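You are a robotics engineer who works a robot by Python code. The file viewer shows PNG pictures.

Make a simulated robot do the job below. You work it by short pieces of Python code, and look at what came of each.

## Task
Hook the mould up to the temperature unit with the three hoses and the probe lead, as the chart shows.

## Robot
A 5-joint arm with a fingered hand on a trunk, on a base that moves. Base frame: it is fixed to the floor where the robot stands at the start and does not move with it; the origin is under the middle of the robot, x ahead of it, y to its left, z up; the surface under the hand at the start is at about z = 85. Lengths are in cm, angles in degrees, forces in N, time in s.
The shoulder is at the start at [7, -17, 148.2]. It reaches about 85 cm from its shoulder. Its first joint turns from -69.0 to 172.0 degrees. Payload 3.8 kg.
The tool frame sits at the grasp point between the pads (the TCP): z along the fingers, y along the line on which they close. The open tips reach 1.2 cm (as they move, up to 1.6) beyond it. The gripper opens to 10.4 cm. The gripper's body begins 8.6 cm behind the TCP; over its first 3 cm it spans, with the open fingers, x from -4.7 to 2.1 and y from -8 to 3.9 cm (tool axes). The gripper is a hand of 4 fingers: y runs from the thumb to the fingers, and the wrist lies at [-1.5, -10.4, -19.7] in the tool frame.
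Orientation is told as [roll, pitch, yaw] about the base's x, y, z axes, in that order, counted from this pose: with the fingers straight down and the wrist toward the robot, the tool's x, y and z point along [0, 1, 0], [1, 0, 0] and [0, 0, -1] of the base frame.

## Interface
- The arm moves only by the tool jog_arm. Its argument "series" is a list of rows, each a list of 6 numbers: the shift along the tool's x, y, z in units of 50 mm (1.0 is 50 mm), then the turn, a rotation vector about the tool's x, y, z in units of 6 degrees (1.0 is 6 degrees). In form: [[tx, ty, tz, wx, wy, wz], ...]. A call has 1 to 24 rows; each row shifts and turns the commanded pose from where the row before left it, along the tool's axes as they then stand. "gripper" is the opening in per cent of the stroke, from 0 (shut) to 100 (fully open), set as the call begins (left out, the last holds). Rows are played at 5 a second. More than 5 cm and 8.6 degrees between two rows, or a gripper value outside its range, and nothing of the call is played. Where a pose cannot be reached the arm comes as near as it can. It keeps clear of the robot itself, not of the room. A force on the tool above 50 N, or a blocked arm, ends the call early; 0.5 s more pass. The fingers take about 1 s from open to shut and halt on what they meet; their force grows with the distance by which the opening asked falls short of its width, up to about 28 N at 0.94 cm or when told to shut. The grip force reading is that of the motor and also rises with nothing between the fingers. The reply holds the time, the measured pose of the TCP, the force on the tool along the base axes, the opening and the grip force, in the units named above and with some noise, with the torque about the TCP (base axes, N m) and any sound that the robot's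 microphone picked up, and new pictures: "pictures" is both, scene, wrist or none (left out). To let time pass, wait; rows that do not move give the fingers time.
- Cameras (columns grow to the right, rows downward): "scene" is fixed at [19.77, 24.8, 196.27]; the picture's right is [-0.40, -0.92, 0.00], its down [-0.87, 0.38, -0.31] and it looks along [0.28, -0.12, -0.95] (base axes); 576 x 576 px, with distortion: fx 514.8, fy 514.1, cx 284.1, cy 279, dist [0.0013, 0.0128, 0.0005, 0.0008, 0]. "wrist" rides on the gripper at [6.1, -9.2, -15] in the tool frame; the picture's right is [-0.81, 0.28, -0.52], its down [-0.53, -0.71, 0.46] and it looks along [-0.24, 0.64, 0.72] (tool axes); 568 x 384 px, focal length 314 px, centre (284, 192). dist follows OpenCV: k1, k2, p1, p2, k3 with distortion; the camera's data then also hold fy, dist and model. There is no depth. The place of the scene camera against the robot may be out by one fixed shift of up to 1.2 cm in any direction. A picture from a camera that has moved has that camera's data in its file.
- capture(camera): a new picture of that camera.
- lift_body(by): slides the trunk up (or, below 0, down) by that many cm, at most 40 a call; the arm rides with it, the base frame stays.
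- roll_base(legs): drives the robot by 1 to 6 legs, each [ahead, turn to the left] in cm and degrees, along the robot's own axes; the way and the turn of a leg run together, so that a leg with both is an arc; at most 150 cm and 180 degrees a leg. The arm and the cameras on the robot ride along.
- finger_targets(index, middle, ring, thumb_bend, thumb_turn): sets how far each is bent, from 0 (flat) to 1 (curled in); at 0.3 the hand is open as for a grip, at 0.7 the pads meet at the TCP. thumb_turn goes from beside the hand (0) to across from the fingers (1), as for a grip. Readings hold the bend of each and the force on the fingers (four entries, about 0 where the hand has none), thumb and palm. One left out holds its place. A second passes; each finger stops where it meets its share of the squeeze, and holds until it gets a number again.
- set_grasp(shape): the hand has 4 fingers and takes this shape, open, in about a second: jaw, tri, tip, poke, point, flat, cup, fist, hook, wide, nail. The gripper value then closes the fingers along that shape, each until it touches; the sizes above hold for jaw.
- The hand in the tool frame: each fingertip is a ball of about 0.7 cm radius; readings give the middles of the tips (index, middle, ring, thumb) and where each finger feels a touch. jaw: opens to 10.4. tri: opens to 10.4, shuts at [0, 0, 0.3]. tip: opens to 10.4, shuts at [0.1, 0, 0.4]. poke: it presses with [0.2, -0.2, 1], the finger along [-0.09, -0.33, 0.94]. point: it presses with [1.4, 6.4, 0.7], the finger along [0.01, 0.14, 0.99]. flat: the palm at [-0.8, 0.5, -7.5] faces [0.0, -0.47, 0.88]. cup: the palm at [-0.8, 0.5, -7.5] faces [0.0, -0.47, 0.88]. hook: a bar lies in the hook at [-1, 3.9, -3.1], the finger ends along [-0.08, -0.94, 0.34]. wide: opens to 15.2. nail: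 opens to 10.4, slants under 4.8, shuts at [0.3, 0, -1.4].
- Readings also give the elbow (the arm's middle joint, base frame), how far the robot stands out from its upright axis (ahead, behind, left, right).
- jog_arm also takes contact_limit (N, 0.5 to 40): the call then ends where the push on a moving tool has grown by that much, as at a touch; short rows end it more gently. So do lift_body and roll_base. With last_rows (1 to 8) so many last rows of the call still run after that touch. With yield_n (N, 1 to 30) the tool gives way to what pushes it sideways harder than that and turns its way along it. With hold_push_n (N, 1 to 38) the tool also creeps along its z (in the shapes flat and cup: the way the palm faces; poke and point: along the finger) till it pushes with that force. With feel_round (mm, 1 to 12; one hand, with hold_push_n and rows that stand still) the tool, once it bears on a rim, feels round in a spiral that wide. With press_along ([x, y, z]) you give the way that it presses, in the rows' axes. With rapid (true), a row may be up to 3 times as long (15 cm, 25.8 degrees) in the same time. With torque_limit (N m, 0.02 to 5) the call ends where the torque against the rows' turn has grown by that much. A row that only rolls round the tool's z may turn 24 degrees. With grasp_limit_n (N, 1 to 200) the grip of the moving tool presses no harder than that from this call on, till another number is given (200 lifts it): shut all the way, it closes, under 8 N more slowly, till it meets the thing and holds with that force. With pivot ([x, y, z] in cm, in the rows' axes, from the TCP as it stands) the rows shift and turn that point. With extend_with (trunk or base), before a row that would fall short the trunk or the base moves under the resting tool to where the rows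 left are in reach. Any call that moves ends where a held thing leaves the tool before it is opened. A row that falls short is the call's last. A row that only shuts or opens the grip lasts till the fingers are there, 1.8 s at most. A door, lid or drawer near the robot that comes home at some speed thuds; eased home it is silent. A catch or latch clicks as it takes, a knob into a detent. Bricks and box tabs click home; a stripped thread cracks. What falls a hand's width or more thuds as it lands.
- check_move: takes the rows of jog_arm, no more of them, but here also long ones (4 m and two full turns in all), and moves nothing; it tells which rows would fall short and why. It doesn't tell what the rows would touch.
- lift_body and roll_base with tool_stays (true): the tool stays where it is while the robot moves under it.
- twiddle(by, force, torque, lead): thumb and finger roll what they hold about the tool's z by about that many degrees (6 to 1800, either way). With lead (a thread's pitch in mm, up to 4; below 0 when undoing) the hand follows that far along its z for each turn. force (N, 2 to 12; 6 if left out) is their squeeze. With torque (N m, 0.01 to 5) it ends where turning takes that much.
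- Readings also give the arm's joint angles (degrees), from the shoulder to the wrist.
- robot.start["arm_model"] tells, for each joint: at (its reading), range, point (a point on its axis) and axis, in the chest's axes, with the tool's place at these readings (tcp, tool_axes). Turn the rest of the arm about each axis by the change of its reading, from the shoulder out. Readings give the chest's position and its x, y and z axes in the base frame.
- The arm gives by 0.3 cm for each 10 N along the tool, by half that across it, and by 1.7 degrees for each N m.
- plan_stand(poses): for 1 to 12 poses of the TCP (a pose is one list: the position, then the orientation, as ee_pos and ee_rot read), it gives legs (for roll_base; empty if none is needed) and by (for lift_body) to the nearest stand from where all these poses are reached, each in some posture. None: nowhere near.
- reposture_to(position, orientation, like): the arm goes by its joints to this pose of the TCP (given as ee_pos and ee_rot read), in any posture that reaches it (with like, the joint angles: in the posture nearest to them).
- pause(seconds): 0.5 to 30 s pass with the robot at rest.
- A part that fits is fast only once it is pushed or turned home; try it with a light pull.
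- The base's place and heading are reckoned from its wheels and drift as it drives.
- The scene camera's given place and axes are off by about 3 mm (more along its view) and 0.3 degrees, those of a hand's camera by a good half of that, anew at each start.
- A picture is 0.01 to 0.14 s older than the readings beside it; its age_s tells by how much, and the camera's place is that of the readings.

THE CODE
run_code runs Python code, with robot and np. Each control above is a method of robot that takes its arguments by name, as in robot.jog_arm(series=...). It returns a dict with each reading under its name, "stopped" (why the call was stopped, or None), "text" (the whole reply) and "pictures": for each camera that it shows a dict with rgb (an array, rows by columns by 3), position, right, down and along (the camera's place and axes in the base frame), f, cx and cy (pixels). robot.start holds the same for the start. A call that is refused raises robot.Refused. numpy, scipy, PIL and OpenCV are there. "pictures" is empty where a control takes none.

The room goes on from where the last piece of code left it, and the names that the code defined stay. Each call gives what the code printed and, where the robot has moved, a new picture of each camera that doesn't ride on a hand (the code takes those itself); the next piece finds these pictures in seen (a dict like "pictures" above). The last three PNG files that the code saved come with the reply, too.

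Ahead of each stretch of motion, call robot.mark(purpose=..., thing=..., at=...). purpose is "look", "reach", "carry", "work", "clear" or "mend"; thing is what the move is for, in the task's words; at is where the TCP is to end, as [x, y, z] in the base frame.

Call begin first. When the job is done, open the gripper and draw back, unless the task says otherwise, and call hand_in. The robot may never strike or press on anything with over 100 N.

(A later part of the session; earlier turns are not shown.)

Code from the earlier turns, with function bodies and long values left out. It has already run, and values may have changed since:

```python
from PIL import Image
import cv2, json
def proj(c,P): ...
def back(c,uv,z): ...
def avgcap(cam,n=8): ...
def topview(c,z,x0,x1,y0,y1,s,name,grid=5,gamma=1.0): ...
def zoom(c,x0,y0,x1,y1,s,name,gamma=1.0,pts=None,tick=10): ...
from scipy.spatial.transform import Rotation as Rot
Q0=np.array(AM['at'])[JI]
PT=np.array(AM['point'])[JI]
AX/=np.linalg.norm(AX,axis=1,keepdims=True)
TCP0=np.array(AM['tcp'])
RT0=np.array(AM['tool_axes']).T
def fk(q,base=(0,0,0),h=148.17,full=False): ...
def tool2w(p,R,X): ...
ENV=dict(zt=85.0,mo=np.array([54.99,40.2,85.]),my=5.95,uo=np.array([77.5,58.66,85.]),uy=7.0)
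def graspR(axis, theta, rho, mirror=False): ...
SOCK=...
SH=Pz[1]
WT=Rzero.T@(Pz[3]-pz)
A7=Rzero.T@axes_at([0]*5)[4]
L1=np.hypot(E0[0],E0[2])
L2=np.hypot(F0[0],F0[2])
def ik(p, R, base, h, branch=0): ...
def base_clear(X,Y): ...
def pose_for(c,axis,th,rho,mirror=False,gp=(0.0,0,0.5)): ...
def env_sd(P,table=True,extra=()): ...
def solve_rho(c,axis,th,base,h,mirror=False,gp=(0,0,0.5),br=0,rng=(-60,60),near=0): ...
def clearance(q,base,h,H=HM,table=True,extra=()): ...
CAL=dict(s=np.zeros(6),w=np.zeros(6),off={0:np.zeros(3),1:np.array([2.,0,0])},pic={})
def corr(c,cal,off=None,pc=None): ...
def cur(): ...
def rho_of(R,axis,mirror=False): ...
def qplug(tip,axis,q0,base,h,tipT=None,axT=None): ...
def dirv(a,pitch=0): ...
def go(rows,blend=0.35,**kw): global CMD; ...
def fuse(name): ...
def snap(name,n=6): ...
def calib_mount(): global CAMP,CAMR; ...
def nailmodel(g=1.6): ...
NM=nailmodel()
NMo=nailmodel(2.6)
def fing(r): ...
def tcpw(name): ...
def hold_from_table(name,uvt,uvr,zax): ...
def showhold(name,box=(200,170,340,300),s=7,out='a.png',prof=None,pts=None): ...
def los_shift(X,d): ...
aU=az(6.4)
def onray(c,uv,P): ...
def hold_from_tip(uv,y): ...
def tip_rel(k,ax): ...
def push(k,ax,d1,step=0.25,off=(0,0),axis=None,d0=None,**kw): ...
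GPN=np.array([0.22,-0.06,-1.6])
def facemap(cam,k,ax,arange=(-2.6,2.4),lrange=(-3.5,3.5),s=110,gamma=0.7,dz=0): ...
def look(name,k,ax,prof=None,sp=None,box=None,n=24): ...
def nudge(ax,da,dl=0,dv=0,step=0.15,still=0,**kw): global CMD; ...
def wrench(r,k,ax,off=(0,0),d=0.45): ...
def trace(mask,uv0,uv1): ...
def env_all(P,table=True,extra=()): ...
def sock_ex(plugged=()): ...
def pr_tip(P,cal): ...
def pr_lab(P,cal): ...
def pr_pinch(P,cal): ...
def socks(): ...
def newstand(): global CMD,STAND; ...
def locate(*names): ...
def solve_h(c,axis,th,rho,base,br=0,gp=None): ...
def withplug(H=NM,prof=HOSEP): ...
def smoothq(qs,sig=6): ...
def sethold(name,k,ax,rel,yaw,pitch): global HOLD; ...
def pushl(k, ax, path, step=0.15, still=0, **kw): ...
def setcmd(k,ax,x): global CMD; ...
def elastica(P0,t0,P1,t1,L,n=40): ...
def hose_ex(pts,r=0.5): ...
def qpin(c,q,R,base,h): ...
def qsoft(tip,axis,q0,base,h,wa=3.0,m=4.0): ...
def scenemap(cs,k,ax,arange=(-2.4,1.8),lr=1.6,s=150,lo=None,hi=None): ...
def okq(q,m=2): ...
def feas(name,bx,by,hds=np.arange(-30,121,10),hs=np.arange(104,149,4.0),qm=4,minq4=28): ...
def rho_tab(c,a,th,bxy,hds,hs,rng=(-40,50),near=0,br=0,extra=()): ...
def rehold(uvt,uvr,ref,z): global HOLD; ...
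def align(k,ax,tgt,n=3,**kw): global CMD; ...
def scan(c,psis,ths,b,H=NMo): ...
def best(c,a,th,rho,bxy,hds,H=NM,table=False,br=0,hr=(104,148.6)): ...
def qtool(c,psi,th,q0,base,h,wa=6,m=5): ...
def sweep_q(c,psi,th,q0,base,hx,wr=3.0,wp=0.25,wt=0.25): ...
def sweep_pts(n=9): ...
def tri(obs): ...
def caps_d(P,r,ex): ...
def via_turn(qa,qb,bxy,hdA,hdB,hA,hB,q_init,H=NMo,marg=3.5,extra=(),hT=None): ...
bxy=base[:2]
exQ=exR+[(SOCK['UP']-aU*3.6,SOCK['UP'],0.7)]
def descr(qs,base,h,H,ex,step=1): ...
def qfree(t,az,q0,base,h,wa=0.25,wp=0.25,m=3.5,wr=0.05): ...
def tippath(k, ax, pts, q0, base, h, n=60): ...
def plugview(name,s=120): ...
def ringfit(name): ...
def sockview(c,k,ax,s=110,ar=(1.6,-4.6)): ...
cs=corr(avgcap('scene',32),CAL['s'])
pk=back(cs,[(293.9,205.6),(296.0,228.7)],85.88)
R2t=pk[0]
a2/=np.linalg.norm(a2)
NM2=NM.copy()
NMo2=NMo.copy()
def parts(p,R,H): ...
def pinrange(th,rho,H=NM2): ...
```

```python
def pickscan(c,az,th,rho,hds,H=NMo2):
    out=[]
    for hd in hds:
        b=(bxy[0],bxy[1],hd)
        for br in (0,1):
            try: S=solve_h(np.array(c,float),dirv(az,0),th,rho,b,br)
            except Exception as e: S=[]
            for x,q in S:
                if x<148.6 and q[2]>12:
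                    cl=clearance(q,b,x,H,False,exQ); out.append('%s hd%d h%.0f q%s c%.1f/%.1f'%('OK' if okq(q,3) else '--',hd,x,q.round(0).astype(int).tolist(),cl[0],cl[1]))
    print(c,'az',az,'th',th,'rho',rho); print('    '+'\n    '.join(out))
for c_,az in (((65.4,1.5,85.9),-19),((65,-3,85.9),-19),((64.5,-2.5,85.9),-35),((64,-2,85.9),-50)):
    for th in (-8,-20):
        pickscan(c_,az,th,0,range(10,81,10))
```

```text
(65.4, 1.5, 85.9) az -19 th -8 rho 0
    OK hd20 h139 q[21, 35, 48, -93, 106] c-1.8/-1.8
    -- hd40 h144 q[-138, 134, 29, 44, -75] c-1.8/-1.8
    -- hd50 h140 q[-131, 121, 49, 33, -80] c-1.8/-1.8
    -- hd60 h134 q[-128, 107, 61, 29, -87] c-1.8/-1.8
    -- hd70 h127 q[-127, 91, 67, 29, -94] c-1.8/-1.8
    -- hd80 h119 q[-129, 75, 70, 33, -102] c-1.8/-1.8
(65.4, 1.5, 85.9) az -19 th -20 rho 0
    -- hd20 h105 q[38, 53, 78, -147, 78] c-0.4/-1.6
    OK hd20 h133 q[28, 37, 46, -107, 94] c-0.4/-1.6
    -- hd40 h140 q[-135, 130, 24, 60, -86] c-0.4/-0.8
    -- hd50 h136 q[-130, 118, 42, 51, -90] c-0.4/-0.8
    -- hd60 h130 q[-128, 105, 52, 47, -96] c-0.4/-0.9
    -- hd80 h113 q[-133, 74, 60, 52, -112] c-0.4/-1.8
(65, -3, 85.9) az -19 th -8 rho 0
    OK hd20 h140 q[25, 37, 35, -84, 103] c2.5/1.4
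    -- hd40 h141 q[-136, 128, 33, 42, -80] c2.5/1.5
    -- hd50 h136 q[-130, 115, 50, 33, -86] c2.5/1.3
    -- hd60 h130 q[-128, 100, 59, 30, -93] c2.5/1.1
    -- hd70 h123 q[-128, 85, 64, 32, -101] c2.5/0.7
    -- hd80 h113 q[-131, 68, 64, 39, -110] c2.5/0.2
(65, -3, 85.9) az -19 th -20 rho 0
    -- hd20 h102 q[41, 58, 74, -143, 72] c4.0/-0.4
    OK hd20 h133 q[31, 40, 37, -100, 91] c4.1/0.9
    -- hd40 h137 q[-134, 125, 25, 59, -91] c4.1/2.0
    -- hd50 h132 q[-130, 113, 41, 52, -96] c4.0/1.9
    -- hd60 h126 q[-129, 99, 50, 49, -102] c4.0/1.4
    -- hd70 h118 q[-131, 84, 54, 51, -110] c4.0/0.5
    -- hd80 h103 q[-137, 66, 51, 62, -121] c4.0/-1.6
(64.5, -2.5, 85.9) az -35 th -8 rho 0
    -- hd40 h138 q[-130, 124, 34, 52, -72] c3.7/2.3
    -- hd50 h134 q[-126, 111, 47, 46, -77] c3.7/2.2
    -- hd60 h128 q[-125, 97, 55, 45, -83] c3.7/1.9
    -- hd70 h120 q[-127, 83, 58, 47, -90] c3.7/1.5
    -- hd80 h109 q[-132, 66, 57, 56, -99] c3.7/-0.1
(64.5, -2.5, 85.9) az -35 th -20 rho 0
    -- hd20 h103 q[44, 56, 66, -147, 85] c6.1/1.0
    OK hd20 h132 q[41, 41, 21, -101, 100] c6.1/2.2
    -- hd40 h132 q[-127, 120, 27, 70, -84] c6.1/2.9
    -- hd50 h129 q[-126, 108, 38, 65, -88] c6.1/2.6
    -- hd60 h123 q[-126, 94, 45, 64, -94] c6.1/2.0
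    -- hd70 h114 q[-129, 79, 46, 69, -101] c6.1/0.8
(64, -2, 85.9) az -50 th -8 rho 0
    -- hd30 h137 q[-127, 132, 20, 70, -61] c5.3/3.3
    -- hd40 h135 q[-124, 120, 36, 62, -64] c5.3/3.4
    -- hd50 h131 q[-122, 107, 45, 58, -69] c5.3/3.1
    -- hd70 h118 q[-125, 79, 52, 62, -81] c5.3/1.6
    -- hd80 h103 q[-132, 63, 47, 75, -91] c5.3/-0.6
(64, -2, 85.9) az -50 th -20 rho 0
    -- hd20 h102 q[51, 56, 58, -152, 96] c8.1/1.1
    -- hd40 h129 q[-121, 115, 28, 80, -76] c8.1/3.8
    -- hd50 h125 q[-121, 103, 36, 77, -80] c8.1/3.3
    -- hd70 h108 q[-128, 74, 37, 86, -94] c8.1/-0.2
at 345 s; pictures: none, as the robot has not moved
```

```python
def cls(qs,bs,hs):
    Q=np.array([Rot.from_matrix(fk(q,b,x)[1]).as_quat() for q,b,x in zip(qs,bs,hs)])
    for i in range(1,len(Q)):
        if Q[i]@Q[i-1]<0: Q[i]*=-1
    return Q[0]@Q[-1]
print(AX,PT,Q0,TCP0,RT0,sep='\n')
qa=np.array([25,37,35,-84,103.]); 
for qb,hdb,hb in (((-55,113,79,50,-120),40,121),((-58,70,50,67,-137),70,132)):
    n=200; qs=np.linspace(qa,qb,n); bs=[(bxy[0],bxy[1],x) for x in np.linspace(20,hdb,n)]; hs=np.linspace(140,hb,n)
    print('quat dot',cls(qs,bs,hs))
    for i in list(range(0,n,20))+[n-1]:
        p,R=fk(qs[i],bs[i],hs[i]); print(qs[i].round(0),p.round(0),'x',R[:,0].round(2),'z',R[:,2].round(2))
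```

```text
[[ 0.   -1.    0.  ]
 [-0.6   0.    0.8 ]
 [ 0.55  0.72  0.42]
 [ 0.55  0.72  0.42]
 [ 0.6  -0.   -0.8 ]]
[[  6.99 -10.01   0.01]
 [  6.99 -16.92   0.01]
 [ 28.34 -40.43  12.4 ]
 [ 39.44 -34.21 -13.11]
 [ 42.75 -34.21 -17.5 ]]
[-53.   136.19 114.36 -24.35 136.19]
[ 49.88 -32.71 -32.83]
[[-0.  1.  0.]
 [ 1.  0. -0.]
 [-0.  0. -1.]]
quat dot -0.7699884018658872
[ 25.  37.  35. -84. 103.] [65. -3. 85.] x [ 0.94 -0.32 -0.14] z [-0.13  0.05 -0.99]
[ 17.  45.  39. -71.  81.] [ 67. -10.  85.] x [ 0.97  0.13 -0.21] z [-0.2  -0.1  -0.97]
[  9.  52.  44. -57.  58.] [ 70. -16.  89.] x [ 0.75  0.52 -0.4 ] z [-0.23 -0.37 -0.9 ]
[  1.  60.  48. -44.  36.] [ 75. -19.  93.] x [ 0.34  0.66 -0.67] z [-0.13 -0.67 -0.73]
[ -7.  68.  53. -30.  13.] [ 81. -19.  98.] x [-0.12  0.45 -0.89] z [ 0.13 -0.88 -0.46]
[-15.  75.  57. -17.  -9.] [ 87. -14. 102.] x [-0.4  -0.05 -0.92] z [ 0.51 -0.84 -0.17]
[-23.  83.  62.  -3. -31.] [ 92.  -4. 105.] x [-0.34 -0.61 -0.72] z [ 0.86 -0.51  0.03]
[-31.  90.  66.  10. -54.] [ 94.   8. 104.] x [ 0.06 -0.92 -0.4 ] z [1.   0.03 0.06]
[-39.  98.  70.  24. -76.] [ 91.  22. 100.] x [ 0.58 -0.81 -0.12] z [ 0.81  0.59 -0.05]
[-47. 106.  75.  37. -99.] [84. 33. 95.] x [ 0.94 -0.33 -0.  ] z [ 0.32  0.93 -0.2 ]
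[ -55.  113.   79.   50. -120.] [74. 39. 91.] x [ 0.97  0.26 -0.03] z [-0.26  0.94 -0.24]
quat dot -0.7218979270251988
[ 25.  37.  35. -84. 103.] [65. -3. 85.] x [ 0.94 -0.32 -0.14] z [-0.13  0.05 -0.99]
[ 17.  40.  37. -69.  79.] [67. -4. 82.] x [ 0.94  0.23 -0.26] z [-0.26 -0.06 -0.96]
[  8.  44.  38. -54.  55.] [70. -4. 81.] x [ 0.61  0.66 -0.44] z [-0.31 -0.31 -0.9 ]
[ -0.  47.  40. -38.  31.] [73. -5. 81.] x [ 0.08  0.78 -0.62] z [-0.19 -0.6  -0.78]
[ -8.  50.  41. -23.   7.] [78. -3. 82.] x [-0.43  0.51 -0.75] z [ 0.12 -0.79 -0.6 ]
[-17.  54.  43.  -8. -18.] [83.  1. 83.] x [-0.65 -0.04 -0.76] z [ 0.53 -0.74 -0.41]
[-25.  57.  44.   7. -42.] [87.  8. 85.] x [-0.47 -0.6  -0.65] z [ 0.88 -0.4  -0.26]
[-33.  60.  46.  22. -66.] [88. 18. 86.] x [ 0.03 -0.89 -0.46] z [ 0.98  0.12 -0.18]
[-42.  64.  47.  37. -90.] [86. 27. 87.] x [ 0.59 -0.76 -0.27] z [ 0.75  0.64 -0.15]
[ -50.   67.   49.   53. -114.] [80. 35. 89.] x [ 0.95 -0.29 -0.12] z [ 0.28  0.95 -0.14]
[ -58.   70.   50.   67. -137.] [74. 40. 91.] x [ 0.97  0.26 -0.01] z [-0.26  0.96 -0.09]
at 345 s; pictures: none, as the robot has not moved
```

```python
import time
t0=time.time()
def arm_clear(q,b,x):
    p,R,J=fk(q,b,x,True); t=np.linspace(0,1,10)[:,None]
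    return min((env_sd(J[1]+(J[2]-J[1])*t)-6).min(),(env_sd(J[2]+(J[3]-J[2])*t)-(5.5-1.5*t[:,0])).min())
def hsols(p,R,b,br,hs=np.arange(104,149,2.0)):
    v=np.array([np.nan if (s:=ik(p,R,b,x,br)) is None else s[1] for x in hs]); out=[]
    for i in range(len(hs)-1):
        if v[i]*v[i+1]<=0:
            x=hs[i]+(hs[i+1]-hs[i])*v[i]/(v[i]-v[i+1]); s=ik(p,R,b,x,br)
            if s is not None and abs(s[1])<0.5: out.append((x,s[0]))
    return out
p,R=pose_for(SOCK['IN']+aU*-2.4,aU,-8,-70,False,GPN); res=[]
for bx,by in ((12,41),(18,30),(22,20),(24,10),(26,0),(27,-10)):
    for hd in range(-10,101,10):
        for br in (0,1):
            for x,q in hsols(p,R,(bx,by,hd),br):
                if okq(q,2) and q[2]>15: print((bx,by,hd),'br',br,'h%.0f'%x,q.round(0),'arm %.1f'%arm_clear(q,(bx,by,hd),x),'basecl %.1f'%base_clear(np.array([bx*1.]),np.array([by*1.]))[0])
print(time.time()-t0)
```

```text
(12, 41, 30) br 1 h111 [ -47.  132.   84.   53. -108.] arm 4.2 basecl 1.6
(12, 41, 40) br 1 h123 [ -59.  117.   80.   45. -117.] arm 4.2 basecl 1.6
(18, 30, 40) br 1 h119 [ -50.  127.  102.   28. -105.] arm 4.2 basecl 3.3
(18, 30, 50) br 1 h128 [ -59.  111.   96.   24. -114.] arm 4.2 basecl 3.3
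(18, 30, 100) br 0 h145 [ -61.   47.   48.   48. -135.] arm 4.2 basecl 3.3
(22, 20, 50) br 1 h120 [-49. 125. 110.  14. -98.] arm 4.2 basecl 3.4
(22, 20, 60) br 1 h129 [ -58.  108.  105.   11. -108.] arm 4.2 basecl 3.4
(22, 20, 90) br 0 h142 [ -63.   64.   80.   21. -127.] arm 4.2 basecl 3.4
(22, 20, 100) br 0 h146 [ -60.   52.   67.   29. -130.] arm 4.2 basecl 3.4
(24, 10, 60) br 1 h119 [-47. 126. 111.   9. -88.] arm 4.2 basecl 2.7
(24, 10, 70) br 1 h128 [-56. 108. 106.   5. -99.] arm 4.2 basecl 2.7
(24, 10, 100) br 0 h143 [ -59.   62.   79.   16. -120.] arm 4.2 basecl 2.7
(26, 0, 70) br 1 h118 [-47. 127. 108.   7. -78.] arm 4.2 basecl 2.1
(26, 0, 80) br 1 h127 [-55. 109. 103.   3. -89.] arm 4.2 basecl 2.1
(27, -10, 80) br 1 h117 [-48. 127.  99.  10. -70.] arm 4.2 basecl 2.5
(27, -10, 90) br 1 h126 [-55. 109.  94.   6. -81.] arm 4.2 basecl 2.5
0.4790024757385254
at 345 s; pictures: none, as the robot has not moved
```

```python
for th,rho in ((-8,-68),(-20,-75),(0,-65)):
    p,R=pose_for(SOCK['IN']+aU*-2.4,aU,th,rho,False,GPN); print(th,rho)
    for bx,by in ((12,60),(12,41),(18,30),(22,20),(24,10),(26,0),(27,-10),(28,-20),(28,-30)):
        for hd in range(-90,181,10):
            for br in (0,1):
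                for x,q in hsols(p,R,(bx,by,hd),br,np.arange(80,149,2.0)):
                    if q[4]>-60 and q[2]>10 and -75<q[0]<175 and -30<q[1]<150: print('  ',(bx,by,hd),'br',br,'h%.0f'%x,q.round(0),okq(q,2),'arm %.1f'%arm_clear(q,(bx,by,hd),x))
```

```text
-8 -68
   (12, 60, 50) br 0 h83 [ 117.   71.   39. -157.   62.] False arm -8.5
   (12, 60, 80) br 1 h101 [ 111.  116.   36. -142.   44.] False arm -5.5
   (12, 41, 90) br 1 h89 [ 117.  104.   64. -164.   65.] False arm -8.0
   (12, 41, 100) br 1 h96 [ 119.  119.   61. -157.   59.] False arm -8.2
   (12, 41, 110) br 1 h107 [ 122.  134.   54. -143.   53.] False arm -6.0
   (18, 30, 110) br 1 h91 [ 122.  116.   82. -171.   70.] False arm -7.3
   (18, 30, 120) br 1 h100 [ 126.  132.   79. -162.   63.] False arm -8.5
   (18, 30, 130) br 1 h122 [ 139.  150.   64. -132.   53.] False arm -5.8
   (22, 20, 120) br 1 h90 [ 123.  114.   91. -175.   81.] False arm -7.2
   (22, 20, 130) br 1 h98 [ 129.  130.   90. -166.   73.] False arm -8.3
   (22, 20, 140) br 1 h119 [ 145.  148.   79. -138.   61.] False arm -6.8
   (24, 10, 130) br 1 h89 [ 124.  113.   92. -170.   91.] False arm -7.8
   (24, 10, 140) br 1 h98 [ 130.  128.   91. -161.   83.] False arm -9.8
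   (26, 0, 140) br 1 h90 [ 124.  113.   88. -161.  100.] False arm -10.2
   (26, 0, 150) br 1 h100 [ 131.  128.   87. -151.   92.] False arm -11.7
   (26, 0, 150) br 1 h145 [153. 149.  35. -83.  66.] False arm 4.0
   (27, -10, 140) br 1 h86 [ 120.  101.   78. -152.  112.] False arm -10.4
   (27, -10, 150) br 1 h93 [ 125.  116.   78. -146.  105.] False arm -12.2
   (27, -10, 160) br 1 h107 [ 134.  131.   75. -132.   96.] False arm -8.4
   (27, -10, 160) br 1 h135 [148. 144.  45. -91.  80.] True arm 3.2
   (28, -20, 80) br 1 h97 [-38. 148.  77.  40. -49.] False arm 3.6
   (28, -20, 150) br 1 h92 [ 121.  107.   65. -134.  114.] False arm -11.2
   (28, -20, 160) br 1 h102 [ 127.  122.   62. -124.  107.] False arm -8.0
   (28, -30, 100) br 1 h113 [-56. 126.  62.  33. -56.] True arm 4.5
   (28, -30, 120) br 0 h81 [ 118.   63.   33. -117.  133.] False arm -7.2
   (28, -30, 130) br 0 h84 [ 117.   76.   40. -119.  129.] False arm -7.9
   (28, -30, 150) br 1 h97 [ 120.  104.   43. -112.  118.] True arm -6.9
-20 -75
   (12, 60, 50) br 0 h87 [ 116.   74.   25. -154.   51.] False arm -8.4
   (12, 60, 70) br 1 h100 [ 109.  104.   22. -143.   38.] False arm -5.8
   (12, 41, 90) br 1 h92 [ 119.  105.   53. -163.   56.] False arm -8.3
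   (12, 41, 100) br 1 h100 [ 119.  121.   47. -153.   49.] False arm -8.0
   (18, 30, 110) br 1 h93 [ 125.  118.   73. -172.   61.] False arm -6.8
   (18, 30, 120) br 1 h104 [ 128.  134.   67. -159.   53.] False arm -7.9
   (22, 20, 120) br 1 h92 [ 129.  115.   84. -176.   71.] False arm -7.0
   (22, 20, 130) br 1 h103 [ 134.  133.   81. -164.   62.] False arm -8.9
   (24, 10, 130) br 1 h93 [ 131.  114.   86. -170.   80.] False arm -8.4
   (24, 10, 140) br 1 h106 [ 138.  132.   82. -157.   69.] False arm -10.6
   (24, 10, 140) br 1 h140 [ 147.  149.   34. -101.   51.] False arm 3.6
   (26, 0, 140) br 1 h95 [ 133.  114.   83. -161.   87.] False arm -10.1
   (26, 0, 150) br 1 h112 [ 143.  134.   76. -142.   74.] False arm -9.0
   (26, 0, 150) br 1 h131 [ 151.  144.   54. -114.   63.] False arm 0.8
   (27, -10, 150) br 1 h101 [ 136.  119.   73. -143.   90.] False arm -11.0
   (28, -20, 150) br 1 h98 [ 132.  110.   60. -132.   99.] False arm -10.1
   (28, -30, 100) br 1 h84 [-40. 132.  31.  78. -55.] True arm -4.6
   (28, -30, 130) br 0 h86 [ 128.   77.   32. -117.  117.] False arm -6.7
   (28, -30, 150) br 1 h112 [133. 112.  26. -97.  97.] True arm -3.0
   (28, -30, 150) br 1 h112 [133. 112.  26. -97.  97.] True arm -2.8
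0 -65
   (12, 60, 50) br 0 h81 [ 118.   70.   46. -157.   68.] False arm -8.7
   (12, 60, 80) br 1 h97 [ 114.  115.   48. -147.   51.] False arm -5.8
   (12, 60, 90) br 1 h108 [ 115.  130.   37. -131.   45.] False arm -4.3
   (12, 41, 100) br 1 h94 [ 119.  118.   69. -157.   66.] False arm -8.6
   (12, 41, 110) br 1 h103 [ 123.  132.   65. -146.   59.] False arm -6.4
   (18, 30, 100) br 1 h84 [ 118.  100.   88. -176.   83.] False arm -7.3
   (18, 30, 110) br 1 h90 [ 120.  116.   88. -171.   76.] False arm -7.6
   (18, 30, 120) br 1 h98 [ 125.  131.   86. -162.   70.] False arm -8.2
   (18, 30, 130) br 1 h114 [ 138.  147.   79. -140.   60.] False arm -6.6
   (22, 20, 120) br 1 h88 [ 121.  114.   96. -174.   87.] False arm -7.3
   (22, 20, 130) br 1 h96 [ 126.  129.   95. -166.   80.] False arm -8.3
   (22, 20, 140) br 1 h111 [ 140.  145.   91. -147.   70.] False arm -8.3
   (24, 10, 130) br 1 h87 [ 120.  112.   96. -169.   97.] False arm -8.3
   (24, 10, 140) br 1 h95 [ 126.  127.   96. -162.   91.] False arm -9.7
   (24, 10, 150) br 1 h110 [ 140.  143.   92. -144.   81.] False arm -9.6
   (26, 0, 140) br 1 h87 [ 119.  112.   91. -161.  107.] False arm -9.6
   (26, 0, 150) br 1 h95 [ 125.  126.   91. -153.  101.] False arm -12.0
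   (26, 0, 160) br 1 h111 [ 139.  142.   87. -134.   91.] False arm -8.3
   (26, 0, 160) br 1 h131 [ 154.  149.   71. -106.   80.] False arm 0.6
   (27, -10, 80) br 1 h121 [-55. 134.  99.   2. -60.] True arm 3.6
   (27, -10, 140) br 1 h84 [ 114.  101.   81. -151.  118.] False arm -11.2
   (27, -10, 150) br 1 h90 [ 118.  115.   81. -146.  113.] False arm -12.0
   (27, -10, 160) br 1 h98 [ 125.  129.   80. -137.  107.] False arm -9.5
   (27, -10, 160) br 1 h143 [149. 147.  31. -71.  83.] False arm 3.6
   (28, -20, 80) br 1 h110 [-50. 149.  84.  21. -44.] False arm 3.6
   (28, -20, 90) br 1 h121 [-59. 133.  85.   9. -53.] True arm 3.6
   (28, -20, 150) br 1 h88 [ 114.  107.   67. -134.  122.] False arm -10.6
   (28, -20, 160) br 1 h96 [ 119.  120.   66. -126.  117.] False arm -8.7
   (28, -20, 170) br 1 h111 [ 129.  135.   59. -109.  109.] True arm -4.8
   (28, -20, 170) br 1 h128 [137. 141.  40. -84. 101.] True arm 3.0
   (28, -30, 90) br 1 h108 [-58. 145.  61.  35. -41.] True arm 3.6
   (28, -30, 100) br 1 h118 [-63. 129.  64.  24. -47.] True arm 3.6
   (28, -30, 110) br 1 h124 [-66. 114.  62.  21. -53.] False arm 3.6
   (28, -30, 120) br 0 h81 [ 110.   62.   41. -118.  139.] False arm -8.3
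   (28, -30, 130) br 0 h84 [ 110.   75.   45. -120.  136.] False arm -8.4
   (28, -30, 160) br 1 h102 [ 116.  116.   42. -104.  122.] True arm -5.2
at 345 s; pictures: none, as the robot has not moved
```

```python
for c_,az in (((65,-3,85.9),-19),((64,-2,85.9),-45),((62,-2,85.9),-75)):
  for th in (-8,):
    p,R=pose_for(np.array(c_,float),dirv(az,0),th,0,False,GPN); print(c_,az,th)
    for bx,by in ((12,41),(18,30),(22,20),(24,10),(26,0),(27,-10),(26,-20),(22,-30),(10,0),(10,-20)):
        for hd in range(-60,181,10):
            for br in (0,1):
                for x,q in hsols(p,R,(bx,by,hd),br,np.arange(96,149,2.0)):
                    if (q[4]<0 or q[4]>160) and q[2]>15 and -72<q[0]<175 and -25<q[1]<150 and abs(q[3])<120: print('  ',(bx,by,hd),'br',br,'h%.0f'%x,q.round(0),okq(q,2),'arm %.1f'%arm_clear(q,(bx,by,hd),x),'basecl %.1f'%base_clear(np.array([bx*1.]),np.array([by*1.]))[0])
```

```text
(65, -3, 85.9) -19 -8
(64, -2, 85.9) -45 -8
   (26, -20, 40) br 0 h140 [  24.   -7.   58. -119.  177.] False arm 4.5 basecl 4.9
(62, -2, 85.9) -75 -8
   (26, -20, 20) br 0 h140 [  28.  -21.   47. -110. -162.] True arm 9.4 basecl 4.9
at 345 s; pictures: none, as the robot has not moved
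```

```python
p0,R0,q0,base,h=cur()
def overlay(cs,box,s,H,name,q=None):
    a=zoom(cs,*box,s,None,0.7); p,R,q_,b_,h_=cur(); P=tool2w(p,R,H[:,:3]); J=fk(q_,b_,h_,True)[2]
    for X,r_ in list(zip(P,H[:,3]))[37:]+[(J[3],0.3),(J[2],0.3),(J[4],0.3)]:
        u,v=proj(cs,[X])[0]; d=(X-cs['position'])@cs['along']; cv2.circle(a,(int((u-box[0])*s),int((v-box[1])*s)),int(r_*514/d*s),(0,255,255),1)
    Image.fromarray(a).save(name)
cs=corr(avgcap('scene',8),CAL['s']); overlay(cs,(130,260,290,380),6.5,NM2,'a.png')
print(WT,A7,L1,L2,SH)
for hd in (14,20,26):
    b=(bxy[0],bxy[1],hd)
    for hx in (128,134,140,146):
        out=[]
        for th in (0,-8,-16,-24):
            s=solve_rho(np.array((65.4,1.5,85.9)),a2,th,b,hx,gp=GPN,rng=(-40,30),near=-5)
            out.append('%26s'%'-' if s is None else 'th%d rho%.0f q4=%.0f q6=%.0f c%.1f'%(th,s[0],s[1][2],s[1][3],min(clearance(s[1],b,hx,NMo2,False,exQ))))
        print(hd,hx,' | '.join(out))
```

```text
[ -1.5  -10.44 -19.72] [-0.   0.6  0.8] 34.08892328795799 28.507165137964993 [  6.99 -16.92   0.01]
14 128 th0 rho-1 q4=77 q6=-111 c-3.3 | th-8 rho-2 q4=70 q6=-113 c-3.1 | th-16 rho-4 q4=60 q6=-115 c-2.1 | th-24 rho-8 q4=49 q6=-114 c-1.6
14 134 th0 rho-3 q4=67 q6=-100 c-1.8 | th-8 rho-4 q4=59 q6=-102 c-1.1 | th-16 rho-7 q4=47 q6=-102 c-0.0 | th-24 rho-11 q4=30 q6=-99 c1.7
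14 140 th0 rho-7 q4=53 q6=-87 c-0.5 | th-8 rho-8 q4=42 q6=-88 c0.6 | th-16 rho-12 q4=21 q6=-82 c2.4 |                          -
14 146 th0 rho-11 q4=29 q6=-68 c1.0 |                          - |                          - |                          -
20 128 th0 rho7 q4=78 q6=-113 c-4.6 | th-8 rho6 q4=70 q6=-115 c-4.3 | th-16 rho4 q4=62 q6=-116 c-3.7 | th-24 rho0 q4=51 q6=-116 c-2.8
20 134 th0 rho4 q4=68 q6=-102 c-3.8 | th-8 rho3 q4=59 q6=-104 c-2.9 | th-16 rho1 q4=49 q6=-104 c-1.8 | th-24 rho-4 q4=34 q6=-102 c-0.3
20 140 th0 rho-0 q4=54 q6=-89 c-2.6 | th-8 rho-1 q4=44 q6=-90 c-1.4 | th-16 rho-4 q4=26 q6=-86 c0.2 |                          -
20 146 th0 rho-5 q4=32 q6=-71 c-0.9 |                          - |                          - |                          -
26 128 th0 rho15 q4=77 q6=-115 c-4.7 | th-8 rho15 q4=70 q6=-117 c-5.0 | th-16 rho13 q4=61 q6=-118 c-5.2 | th-24 rho9 q4=51 q6=-118 c-4.2
26 134 th0 rho11 q4=67 q6=-104 c-4.0 | th-8 rho11 q4=59 q6=-106 c-4.9 | th-16 rho9 q4=48 q6=-106 c-4.1 | th-24 rho4 q4=34 q6=-103 c-2.3
26 140 th0 rho6 q4=53 q6=-91 c-4.4 | th-8 rho6 q4=43 q6=-91 c-3.6 | th-16 rho2 q4=26 q6=-88 c-1.7 |                          -
26 146 th0 rho0 q4=31 q6=-72 c-2.8 |                          - |                          - |                          -
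at 345 s; pictures: a.png
```

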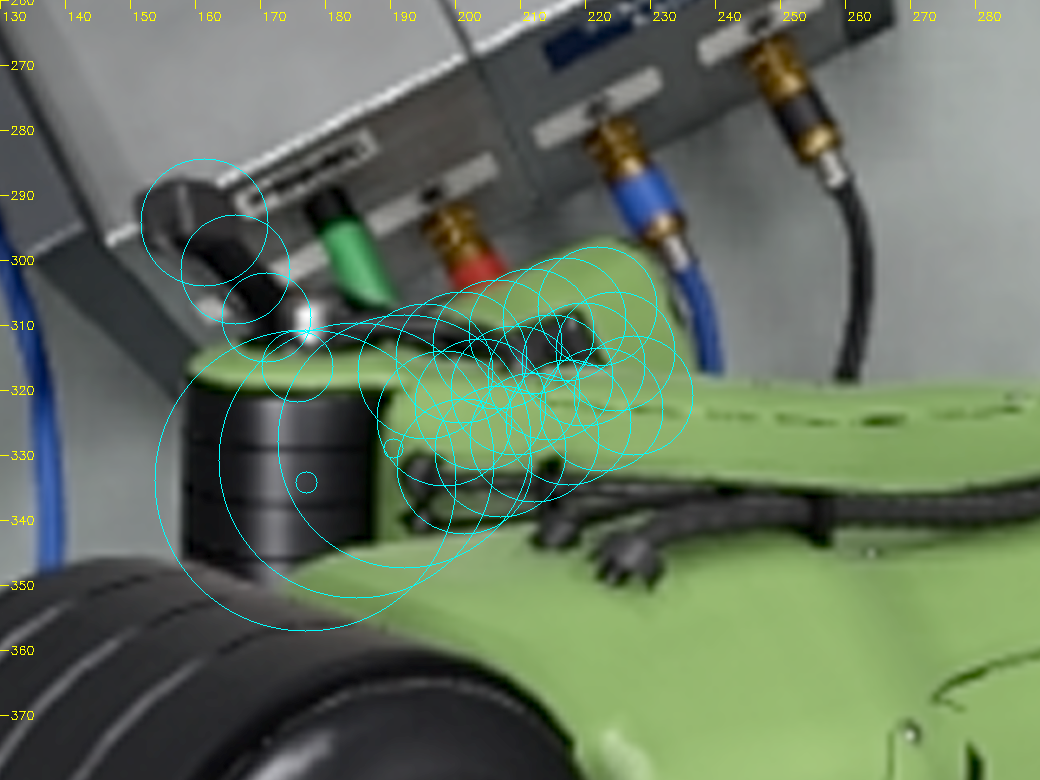

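```python
c2=R2t-a2*3.75; c2[2]=85.95
for hd in (15,17,19):
    b=(bxy[0],bxy[1],hd)
    for th in (-18,-22):
        out=[]
        for hx in (132,134,136,138):
            s=solve_rho(c2,a2,th,b,hx,gp=GPN,rng=(-40,30),near=-5)
            out.append('%26s'%'-' if s is None else 'h%d rho%.1f q4=%.0f q6=%.0f c%.1f'%(hx,s[0],s[1][2],s[1][3],min(clearance(s[1],b,hx,NMo2,False,exQ))))
        print(hd,th,' | '.join(out))
for th in (-18,-20,-22):
    for rho in (-72,-78,-84):
        lo,hi,cch,crp=pinrange(th,rho); out=[]
        p,R=pose_for(SOCK['IN']+aU*(lo+hi)/2,aU,th,rho,False,GPN)
        for hd in (34,38,42,46,50):
            for x,q in hsols(p,R,(bxy[0],bxy[1],hd),1):
                if q[2]>15 and q[0]>-70 and q[0]<0: out.append('%d:h%.0f %s a%.1f'%(hd,x,q.round(0).astype(int).tolist(),arm_clear(q,(bxy[0],bxy[1],hd),x)))
        print(th,rho,'range %.2f..%.2f chart %.1f'%(lo,hi,cch),out)
```

```text
15 -18 h132 rho-3.9 q4=54 q6=-109 c-1.4 | h134 rho-4.9 q4=49 q6=-105 c-0.6 | h136 rho-6.0 q4=43 q6=-100 c0.1 | h138 rho-7.5 q4=36 q6=-94 c0.8
15 -22 h132 rho-5.7 q4=48 q6=-109 c-0.8 | h134 rho-6.8 q4=42 q6=-104 c0.1 | h136 rho-8.2 q4=35 q6=-99 c0.8 | h138 rho-10.4 q4=25 q6=-91 c1.9
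17 -18 h132 rho-1.4 q4=55 q6=-110 c-1.8 | h134 rho-2.4 q4=50 q6=-106 c-1.2 | h136 rho-3.6 q4=44 q6=-101 c-0.5 | h138 rho-5.1 q4=37 q6=-95 c0.1
17 -22 h132 rho-3.1 q4=49 q6=-110 c-1.3 | h134 rho-4.2 q4=43 q6=-105 c-0.6 | h136 rho-5.7 q4=36 q6=-99 c0.2 | h138 rho-7.9 q4=27 q6=-92 c1.1
19 -18 h132 rho1.3 q4=55 q6=-111 c-2.4 | h134 rho0.2 q4=50 q6=-106 c-1.7 | h136 rho-1.1 q4=45 q6=-102 c-1.2 | h138 rho-2.7 q4=38 q6=-96 c-0.6
19 -22 h132 rho-0.4 q4=49 q6=-110 c-1.8 | h134 rho-1.6 q4=44 q6=-106 c-1.2 | h136 rho-3.2 q4=37 q6=-100 c-0.4 | h138 rho-5.3 q4=28 q6=-93 c0.3
-18 -72 range -4.10..-2.65 chart 3.7 ['34:h115 [-54, 128, 76, 62, -118] a4.9', '38:h119 [-58, 122, 75, 59, -122] a5.2', '42:h123 [-62, 116, 73, 57, -124] a5.3', '46:h125 [-64, 111, 71, 56, -127] a5.4', '50:h127 [-66, 106, 69, 56, -129] a5.4']
-18 -78 range -4.10..-2.60 chart 2.8 ['34:h110 [-47, 125, 76, 67, -118] a3.5', '38:h116 [-53, 118, 75, 63, -122] a3.8', '42:h120 [-57, 113, 73, 62, -126] a4.0', '46:h123 [-60, 107, 70, 61, -128] a4.1']
-18 -84 range -4.10..-2.60 chart 2.2 ['34:h104 [-40, 122, 76, 73, -115] a1.2', '38:h113 [-48, 115, 75, 68, -122] a2.1', '42:h117 [-53, 110, 72, 66, -126] a2.6', '46:h120 [-56, 104, 70, 66, -130] a2.8']
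-20 -72 range -4.20..-2.85 chart 3.7 ['34:h114 [-54, 128, 75, 64, -119] a5.1', '38:h119 [-59, 123, 74, 61, -123] a5.3', '42:h122 [-62, 117, 72, 59, -125] a5.3', '46:h125 [-65, 112, 70, 59, -128] a5.3', '50:h127 [-67, 107, 68, 58, -130] a5.3']
-20 -78 range -4.20..-2.80 chart 2.7 ['34:h110 [-47, 125, 75, 70, -118] a3.5', '38:h116 [-54, 119, 74, 66, -123] a4.1', '42:h120 [-58, 114, 72, 64, -127] a4.3', '46:h122 [-61, 108, 69, 63, -129] a4.4']
-20 -84 range -4.20..-2.75 chart 2.0 ['38:h112 [-48, 116, 74, 70, -123] a2.3', '42:h117 [-53, 111, 71, 68, -127] a2.7', '46:h120 [-56, 105, 69, 68, -130] a3.0']
-22 -72 range -4.35..-3.05 chart 3.7 ['34:h114 [-55, 129, 74, 66, -120] a5.1', '38:h119 [-59, 123, 73, 63, -123] a5.1', '42:h122 [-63, 118, 71, 61, -126] a5.1', '46:h125 [-65, 113, 69, 61, -129] a5.1', '50:h127 [-67, 107, 67, 60, -131] a5.1']
-22 -78 range -4.35..-3.00 chart 2.7 ['34:h109 [-48, 126, 74, 72, -119] a3.5', '38:h115 [-54, 120, 73, 68, -124] a4.2', '42:h119 [-58, 115, 71, 66, -128] a4.6', '46:h122 [-61, 109, 69, 65, -130] a4.7', '50:h124 [-63, 104, 66, 65, -133] a4.8']
-22 -84 range -4.30..-2.95 chart 1.8 ['38:h111 [-48, 117, 73, 73, -124] a2.4', '42:h116 [-53, 111, 70, 70, -128] a2.9', '46:h120 [-57, 106, 68, 70, -131] a3.2', '50:h122 [-59, 101, 65, 70, -134] a3.4']
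at 345 s; pictures: none, as the robot has not moved
```

```python
def housing_pts(q,b,x):
    p,R,J=fk(q,b,x,True); W=p+R@WT; n=np.cross(J[2]-J[1],J[3]-J[2])
    q2=np.array(q,float); q2[3]+=5; R2=fk(q2,b,x)[1]; n=Rot.from_matrix(R2@R.T).as_rotvec(); n/=np.linalg.norm(n)
    u=R@A7; v=np.cross(n,u); ang=np.linspace(0,2*np.pi,16,endpoint=False); ring=np.cos(ang)[:,None]*u+np.sin(ang)[:,None]*v
    P=[W+n*t+ring*3.1 for t in (-3.5,-1.7,0,1.7,3.5)]
    ring2=np.cos(ang)[:,None]*n+np.sin(ang)[:,None]*v
    P+=[W+u*t+ring2*3.1 for t in (3,5,7)]
    e=J[2]-W; e/=np.linalg.norm(e); w=np.cross(n,e); w/=np.linalg.norm(w)
    P+=[np.array([W+e*t+n*s1*3.7+w*s2*(3.0+0.04*t) for s1 in (-1,0,1) for s2 in (-1,0,1)]) for t in (3,6,9,12,16,20)]
    return np.vstack(P)
def hclear(q,b,x,ex=()): return env_sd(housing_pts(q,b,x),False,ex).min()
a=zoom(cs,130,260,420,400,3.6,'a.png',0.7,housing_pts(q0,base,h))
for hd in (11,13,15,17):
    b=(bxy[0],bxy[1],hd)
    for th in (-18,-22):
        out=[]
        for hx in (132,134,136,138):
            s=solve_rho(c2,a2,th,b,hx,gp=GPN,rng=(-40,30),near=-5)
            out.append('%26s'%'-' if s is None else 'h%d rho%.1f q4=%.0f c%.1f/%.1f'%(hx,s[0],s[1][2],clearance(s[1],b,hx,NMo2[np.r_[0:55,58:62]],False,exQ)[0],hclear(s[1],b,hx,exQ)))
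        print(hd,th,' | '.join(out))
```

```text
11 -18 h132 rho-8.9 q4=52 c5.7/0.4 | h134 rho-9.8 q4=47 c5.9/0.2 | h136 rho-10.8 q4=41 c5.9/0.9 | h138 rho-12.2 q4=33 c5.9/1.6
11 -22 h132 rho-10.8 q4=46 c5.9/0.8 | h134 rho-11.8 q4=40 c5.9/0.7 | h136 rho-13.2 q4=32 c5.9/1.8 | h138 rho-16.1 q4=17 c6.0/3.2
13 -18 h132 rho-6.5 q4=53 c5.2/0.1 | h134 rho-7.4 q4=48 c5.3/-0.1 | h136 rho-8.4 q4=42 c5.6/0.6 | h138 rho-9.9 q4=35 c5.9/1.1
13 -22 h132 rho-8.2 q4=47 c5.8/0.4 | h134 rho-9.3 q4=41 c5.9/0.3 | h136 rho-10.7 q4=34 c5.9/1.2 | h138 rho-13.1 q4=22 c5.9/2.3
15 -18 h132 rho-3.9 q4=54 c4.7/-0.2 | h134 rho-4.9 q4=49 c4.9/-0.4 | h136 rho-6.0 q4=43 c5.1/0.2 | h138 rho-7.5 q4=36 c5.4/0.6
15 -22 h132 rho-5.7 q4=48 c5.6/0.1 | h134 rho-6.8 q4=42 c5.7/-0.1 | h136 rho-8.2 q4=35 c5.8/0.7 | h138 rho-10.4 q4=25 c5.9/1.6
17 -18 h132 rho-1.4 q4=55 c4.3/-0.6 | h134 rho-2.4 q4=50 c4.4/-0.8 | h136 rho-3.6 q4=44 c4.6/-0.2 | h138 rho-5.1 q4=37 c4.9/0.2
17 -22 h132 rho-3.1 q4=49 c5.1/-0.3 | h134 rho-4.2 q4=43 c5.3/-0.5 | h136 rho-5.7 q4=36 c5.6/0.2 | h138 rho-7.9 q4=27 c5.8/1.1
at 345 s; pictures: a.png
```

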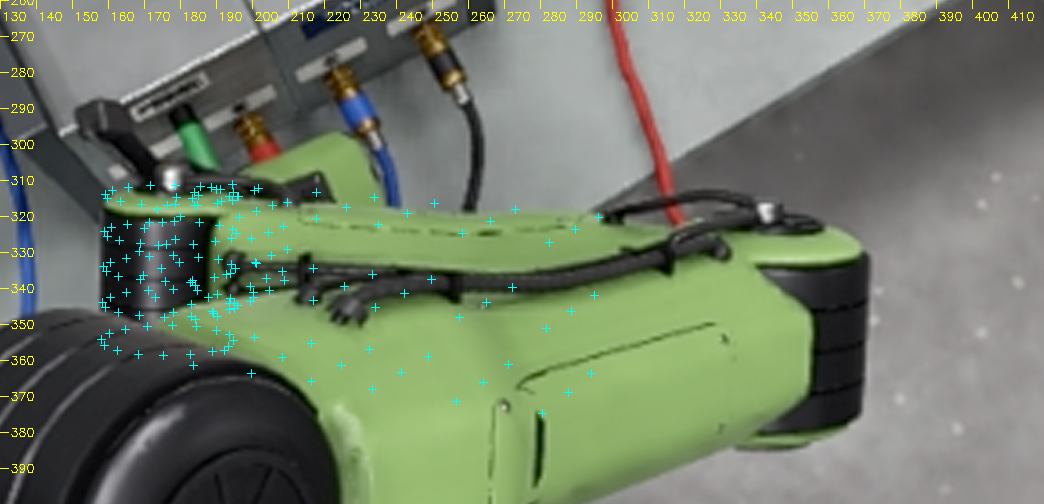

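```python
HS=NMo2[np.r_[0:55,58:62]]
for c_ in ((63.5,-4.5,85.95),):
  for az in (-30,-20,-10,0,10,20,30):
    for th in (-12,-20):
        p,R=pose_for(np.array(c_),dirv(az,0),th,0,False,GPN); out=[]
        for hd in range(10,66,4):
            b=(bxy[0],bxy[1],hd)
            for br in (0,1):
                for x,q in hsols(p,R,b,br,np.arange(110,149,1.0)):
                    if okq(q,2) and q[2]>20: out.append('%d:h%.0f%s c%.1f'%(hd,x,q.round(0).astype(int).tolist(),min(clearance(q,b,x,HS,False,exQ)[0],hclear(q,b,x,exQ))))
        print(az,th,' '.join(out))
```

```text
-30 -12 14:h131[30, 38, 46, -105, 102] c2.8 18:h137[33, 38, 27, -90, 104] c3.2
-30 -20 18:h131[36, 41, 30, -102, 96] c2.7
-20 -12 14:h131[25, 38, 54, -104, 96] c2.2 18:h138[26, 38, 36, -88, 99] c2.8
-20 -20 18:h133[30, 40, 38, -100, 91] c2.8 22:h137[32, 41, 22, -88, 92] c3.0
-10 -12 14:h132[20, 39, 60, -100, 90] c2.4 18:h139[20, 38, 43, -86, 93] c2.7 22:h143[23, 38, 27, -74, 95] c2.8
-10 -20 18:h134[24, 40, 46, -98, 86] c2.2 22:h139[26, 40, 29, -85, 88] c2.5
0 -12 14:h133[15, 39, 65, -95, 84] c2.1 18:h140[15, 38, 50, -82, 88] c2.4 22:h144[17, 38, 34, -70, 90] c2.5
0 -20 14:h125[21, 43, 71, -111, 74] c0.8 18:h135[18, 40, 53, -94, 80] c1.9 22:h140[19, 40, 37, -82, 83] c2.2
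10 -12 10:h126[16, 40, 80, -102, 72] c1.2 14:h135[11, 39, 67, -88, 79] c1.9 18:h141[10, 38, 54, -77, 83] c2.1 22:h145[11, 38, 40, -66, 85] c2.0
10 -20 14:h128[16, 42, 73, -104, 70] c0.8 18:h136[13, 41, 59, -90, 75] c1.4 22:h141[13, 40, 45, -78, 79] c1.6 26:h144[16, 40, 30, -68, 80] c1.6
20 -12 10:h130[11, 39, 79, -91, 68] c1.6 14:h137[8, 39, 68, -80, 73] c2.0 18:h142[6, 39, 57, -70, 77] c1.9 22:h145[7, 38, 45, -61, 80] c1.9 26:h148[9, 38, 31, -52, 82] c1.9
20 -20 10:h118[20, 45, 88, -113, 56] c0.6 14:h130[11, 42, 75, -96, 65] c0.8 18:h137[8, 41, 63, -84, 70] c1.1 22:h142[8, 40, 51, -74, 74] c1.1 26:h145[9, 40, 37, -64, 76] c1.1
30 -12 10:h134[8, 39, 77, -80, 62] c2.0 14:h139[5, 39, 67, -71, 67] c2.2 18:h143[3, 39, 58, -62, 71] c2.1 22:h146[3, 39, 47, -54, 74] c2.1
30 -20 10:h125[12, 42, 86, -99, 54] c0.6 14:h132[7, 42, 76, -87, 61] c0.9 18:h138[4, 41, 66, -77, 66] c0.9 22:h142[3, 41, 55, -68, 69] c0.9 26:h145[4, 40, 44, -60, 72] c0.9 30:h148[6, 40, 31, -51, 74] c0.9
at 345 s; pictures: none, as the robot has not moved
```

```python
l2=np.cross([0,0,1],a2); cb=R2t-a2*3.05
S0=cb+l2*2.3; S0[2]=86.3; S1=cb+l2*1.15+np.array([-1.5,-7.2,0]); S1[2]=86.3; print(S0,S1)
for hd in (44,18):
    b=(bxy[0],bxy[1],hd)
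    for S,az in ((S0,95),(S1,78)):
        for th in (0,6):
            out=[]
            for hx in (128,132,136,140,144):
                s=solve_rho(S,dirv(az,0),th,b,hx,gp=GPN,rng=(-40,40),near=0)
                out.append('-' if s is None else 'h%d r%.0f %s c%.1f'%(hx,s[0],s[1].round(0).astype(int).tolist(),min(clearance(s[1],b,hx,HS,False,exQ)[0],hclear(s[1],b,hx,exQ))))
            print(hd,az,th,' | '.join(out))
```

```text
[65.88  3.77 86.3 ] [64.01 -4.52 86.3 ]
44 95 0 - | - | h136 r-18 [-73, 81, 69, 9, 118] c1.0 | h140 r-6 [-56, 64, 65, 4, 97] c1.0 | h144 r-0 [-43, 54, 54, 8, 83] c1.3
44 95 6 - | - | h136 r-16 [-68, 76, 65, 16, 116] c2.5 | h140 r-5 [-53, 62, 59, 13, 98] c2.4 | h144 r2 [-40, 52, 47, 19, 84] c2.8
44 78 0 - | h132 r-27 [-83, 83, 54, 27, 138] c8.2 | h136 r-14 [-70, 72, 59, 11, 124] c7.2 | h140 r-5 [-55, 60, 54, 6, 108] c6.9 | h144 r-1 [-41, 52, 41, 10, 95] c6.7
44 78 6 - | h132 r-25 [-77, 78, 51, 31, 136] c9.5 | h136 r-13 [-65, 68, 53, 19, 123] c8.8 | h140 r-5 [-52, 58, 47, 16, 109] c8.4 | h144 r1 [-36, 50, 32, 21, 95] c8.2
18 95 0 h128 r10 [-42, 80, 94, -14, 89] c2.8 | h132 r17 [-31, 62, 87, -9, 69] c4.0 | h136 r21 [-24, 52, 78, -2, 58] c4.5 | h140 r24 [-18, 44, 66, 8, 49] c5.0 | h144 r29 [-9, 37, 48, 22, 41] c5.6
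18 95 6 h128 r10 [-42, 79, 90, -5, 92] c3.9 | h132 r19 [-31, 62, 83, 1, 72] c5.2 | h136 r24 [-23, 51, 72, 10, 61] c6.0 | h140 r30 [-15, 43, 56, 23, 51] c6.2 | -
18 78 0 - | h132 r11 [-38, 70, 83, -16, 90] c6.9 | h136 r14 [-29, 58, 75, -12, 75] c7.0 | h140 r15 [-21, 50, 65, -6, 65] c7.1 | h144 r17 [-13, 43, 52, 2, 56] c7.2
18 78 6 - | h132 r10 [-39, 70, 80, -8, 94] c8.3 | h136 r15 [-28, 58, 71, -3, 79] c8.5 | h140 r18 [-20, 50, 60, 4, 68] c8.7 | h144 r21 [-10, 42, 44, 15, 58] c8.9
at 345 s; pictures: none, as the robot has not moved
```

```python
b19=(bxy[0],bxy[1],19.0); TT=np.array([0.3,-1.95,-1.55])
def qthumb(t,az,th,q0,b,x):
    return qplug(t,graspR(dirv(az,0),th,0)[:,0],q0,b,x,tipT=TT,axT=np.array([1.,0,0]))
T0=R2t-a2*2.4+l2*2.6; T0[2]=86.3; T1=R2t-a2*2.4+l2*1.6+np.array([-1.5,-7.0,0]); T1[2]=86.3; print(T0,T1)
for hx in (134,137,140.3):
    for az in (62,72,82):
        for th in (-8,0,8):
            out=[]
            for T in (T0,T1):
                q=qthumb(T,az,th,np.array([-20,50,65,-6,65.]),b19,hx); p,R=fk(q,b19,hx); P=tool2w(p,R,NMo2[:,:3]); low=P[:,2]-NMo2[:,3]-85.03
                out.append('%s rho %.0f c%.1f low: tip %.1f IP %.1f idx %.1f mid %.1f'%(q.round(0).astype(int).tolist(),rho_of(R,dirv(az,0)),min(clearance(q,b19,hx,HS,False,exQ)[0],hclear(q,b19,hx,exQ)),low[28],low[30],low[0],low[10:28].min()))
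            print(hx,az,th,' | '.join(out))
```

```text
[66.6   3.85 86.3 ] [64.77 -4.1  86.3 ]
134 62 -8 [-13, 48, 90, -54, 65] rho 11 c-3.1 low: tip 0.4 IP 0.5 idx 1.2 mid 3.2 | [-23, 58, 83, -41, 77] rho 14 c2.6 low: tip 0.4 IP 0.4 idx 1.4 mid 3.3
134 62 0 [-18, 51, 90, -46, 75] rho 13 c-2.1 low: tip 0.4 IP 0.4 idx 1.3 mid 3.1 | [-26, 60, 82, -32, 86] rho 14 c3.9 low: tip 0.4 IP 0.3 idx 1.4 mid 3.2
134 62 8 [-21, 53, 88, -37, 85] rho 13 c-2.4 low: tip 0.4 IP 0.4 idx 1.4 mid 2.7 | [-29, 61, 79, -24, 95] rho 13 c5.4 low: tip 0.4 IP 0.4 idx 1.3 mid 2.7
134 72 -8 [-18, 51, 90, -43, 62] rho 13 c-2.4 low: tip 0.4 IP 0.4 idx 1.4 mid 3.3 | [-26, 60, 81, -30, 74] rho 14 c3.6 low: tip 0.4 IP 0.3 idx 1.4 mid 3.3
134 72 0 [-21, 53, 88, -34, 72] rho 15 c-2.6 low: tip 0.4 IP 0.3 idx 1.5 mid 3.2 | [-29, 62, 79, -21, 83] rho 14 c5.1 low: tip 0.4 IP 0.3 idx 1.4 mid 3.2
134 72 8 [-23, 55, 86, -26, 81] rho 15 c-1.3 low: tip 0.4 IP 0.3 idx 1.5 mid 2.8 | [-29, 62, 75, -12, 90] rho 14 c6.8 low: tip 0.4 IP 0.3 idx 1.4 mid 2.8
134 82 -8 [-21, 53, 88, -31, 60] rho 15 c-1.5 low: tip 0.4 IP 0.3 idx 1.5 mid 3.4 | [-28, 62, 79, -18, 70] rho 14 c5.4 low: tip 0.4 IP 0.3 idx 1.4 mid 3.3
134 82 0 [-23, 55, 86, -22, 69] rho 17 c-0.8 low: tip 0.4 IP 0.2 idx 1.6 mid 3.3 | [-29, 62, 75, -9, 77] rho 15 c7.0 low: tip 0.4 IP 0.3 idx 1.5 mid 3.2
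134 82 8 [-24, 56, 82, -13, 76] rho 18 c0.6 low: tip 0.4 IP 0.2 idx 1.6 mid 2.9 | [-29, 62, 70, 1, 83] rho 17 c8.6 low: tip 0.4 IP 0.2 idx 1.6 mid 2.9
137 62 -8 [-10, 44, 83, -51, 61] rho 9 c-2.9 low: tip 0.4 IP 0.6 idx 1.1 mid 3.1 | [-18, 52, 76, -38, 70] rho 12 c2.7 low: tip 0.4 IP 0.4 idx 1.3 mid 3.2
137 62 0 [-14, 46, 83, -42, 70] rho 11 c-1.9 low: tip 0.4 IP 0.5 idx 1.2 mid 3.0 | [-21, 54, 75, -29, 79] rho 13 c3.9 low: tip 0.4 IP 0.4 idx 1.4 mid 3.1
137 62 8 [-17, 48, 82, -33, 79] rho 12 c-2.2 low: tip 0.4 IP 0.4 idx 1.3 mid 2.7 | [-23, 55, 72, -20, 87] rho 13 c5.4 low: tip 0.4 IP 0.4 idx 1.4 mid 2.7
137 72 -8 [-14, 46, 83, -40, 57] rho 12 c-2.3 low: tip 0.4 IP 0.4 idx 1.3 mid 3.2 | [-21, 54, 75, -26, 66] rho 13 c3.6 low: tip 0.4 IP 0.4 idx 1.4 mid 3.3
137 72 0 [-17, 48, 82, -31, 66] rho 14 c-2.7 low: tip 0.4 IP 0.3 idx 1.4 mid 3.2 | [-23, 55, 72, -17, 74] rho 15 c5.1 low: tip 0.4 IP 0.3 idx 1.5 mid 3.2
137 72 8 [-19, 49, 79, -22, 74] rho 15 c-1.3 low: tip 0.4 IP 0.3 idx 1.5 mid 2.8 | [-23, 55, 68, -8, 81] rho 16 c6.7 low: tip 0.4 IP 0.3 idx 1.5 mid 2.8
137 82 -8 [-17, 48, 82, -27, 54] rho 15 c-1.7 low: tip 0.4 IP 0.3 idx 1.5 mid 3.3 | [-23, 55, 72, -14, 62] rho 15 c5.5 low: tip 0.4 IP 0.3 idx 1.5 mid 3.4
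137 82 0 [-19, 49, 79, -18, 62] rho 17 c-0.8 low: tip 0.4 IP 0.2 idx 1.6 mid 3.3 | [-23, 55, 68, -4, 69] rho 17 c7.1 low: tip 0.4 IP 0.2 idx 1.6 mid 3.3
137 82 8 [-20, 50, 76, -9, 70] rho 19 c0.7 low: tip 0.3 IP 0.1 idx 1.7 mid 3.0 | [-22, 55, 62, 5, 75] rho 19 c8.6 low: tip 0.3 IP 0.1 idx 1.7 mid 3.0
140.3 62 -8 [-6, 40, 75, -47, 56] rho 6 c-2.6 low: tip 0.4 IP 0.7 idx 0.9 mid 2.9 | [-12, 47, 68, -33, 64] rho 10 c2.6 low: tip 0.4 IP 0.5 idx 1.2 mid 3.1
140.3 62 0 [-10, 42, 75, -38, 65] rho 10 c-2.1 low: tip 0.4 IP 0.5 idx 1.1 mid 3.0 | [-15, 48, 67, -24, 72] rho 12 c4.0 low: tip 0.4 IP 0.4 idx 1.3 mid 3.1
140.3 62 8 [-13, 43, 74, -29, 73] rho 11 c-2.1 low: tip 0.4 IP 0.4 idx 1.2 mid 2.6 | [-17, 49, 64, -15, 79] rho 13 c5.4 low: tip 0.4 IP 0.4 idx 1.4 mid 2.7
140.3 72 -8 [-10, 42, 75, -36, 52] rho 10 c-2.2 low: tip 0.4 IP 0.5 idx 1.1 mid 3.1 | [-15, 48, 67, -22, 59] rho 13 c3.7 low: tip 0.4 IP 0.4 idx 1.3 mid 3.3
140.3 72 0 [-13, 43, 74, -26, 61] rho 13 c-2.6 low: tip 0.4 IP 0.4 idx 1.3 mid 3.1 | [-17, 49, 64, -12, 67] rho 15 c5.1 low: tip 0.4 IP 0.3 idx 1.5 mid 3.2
140.3 72 8 [-15, 44, 71, -17, 68] rho 15 c-1.3 low: tip 0.4 IP 0.3 idx 1.5 mid 2.8 | [-17, 49, 59, -3, 73] rho 17 c6.6 low: tip 0.4 IP 0.2 idx 1.6 mid 2.9
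140.3 82 -8 [-13, 43, 74, -23, 48] rho 14 c-1.8 low: tip 0.4 IP 0.3 idx 1.4 mid 3.3 | [-17, 49, 63, -9, 54] rho 16 c5.5 low: tip 0.4 IP 0.3 idx 1.5 mid 3.4
140.3 82 0 [-15, 44, 71, -13, 56] rho 17 c-0.7 low: tip 0.4 IP 0.2 idx 1.6 mid 3.3 | [-17, 49, 58, 2, 61] rho 19 c7.1 low: tip 0.4 IP 0.1 idx 1.7 mid 3.4
140.3 82 8 [-15, 44, 67, -3, 63] rho 20 c0.7 low: tip 0.3 IP 0.1 idx 1.8 mid 3.0 | [-15, 48, 52, 12, 66] rho 22 c8.7 low: tip 0.3 IP -0.0 idx 1.9 mid 3.1
at 345 s; pictures: none, as the robot has not moved
```

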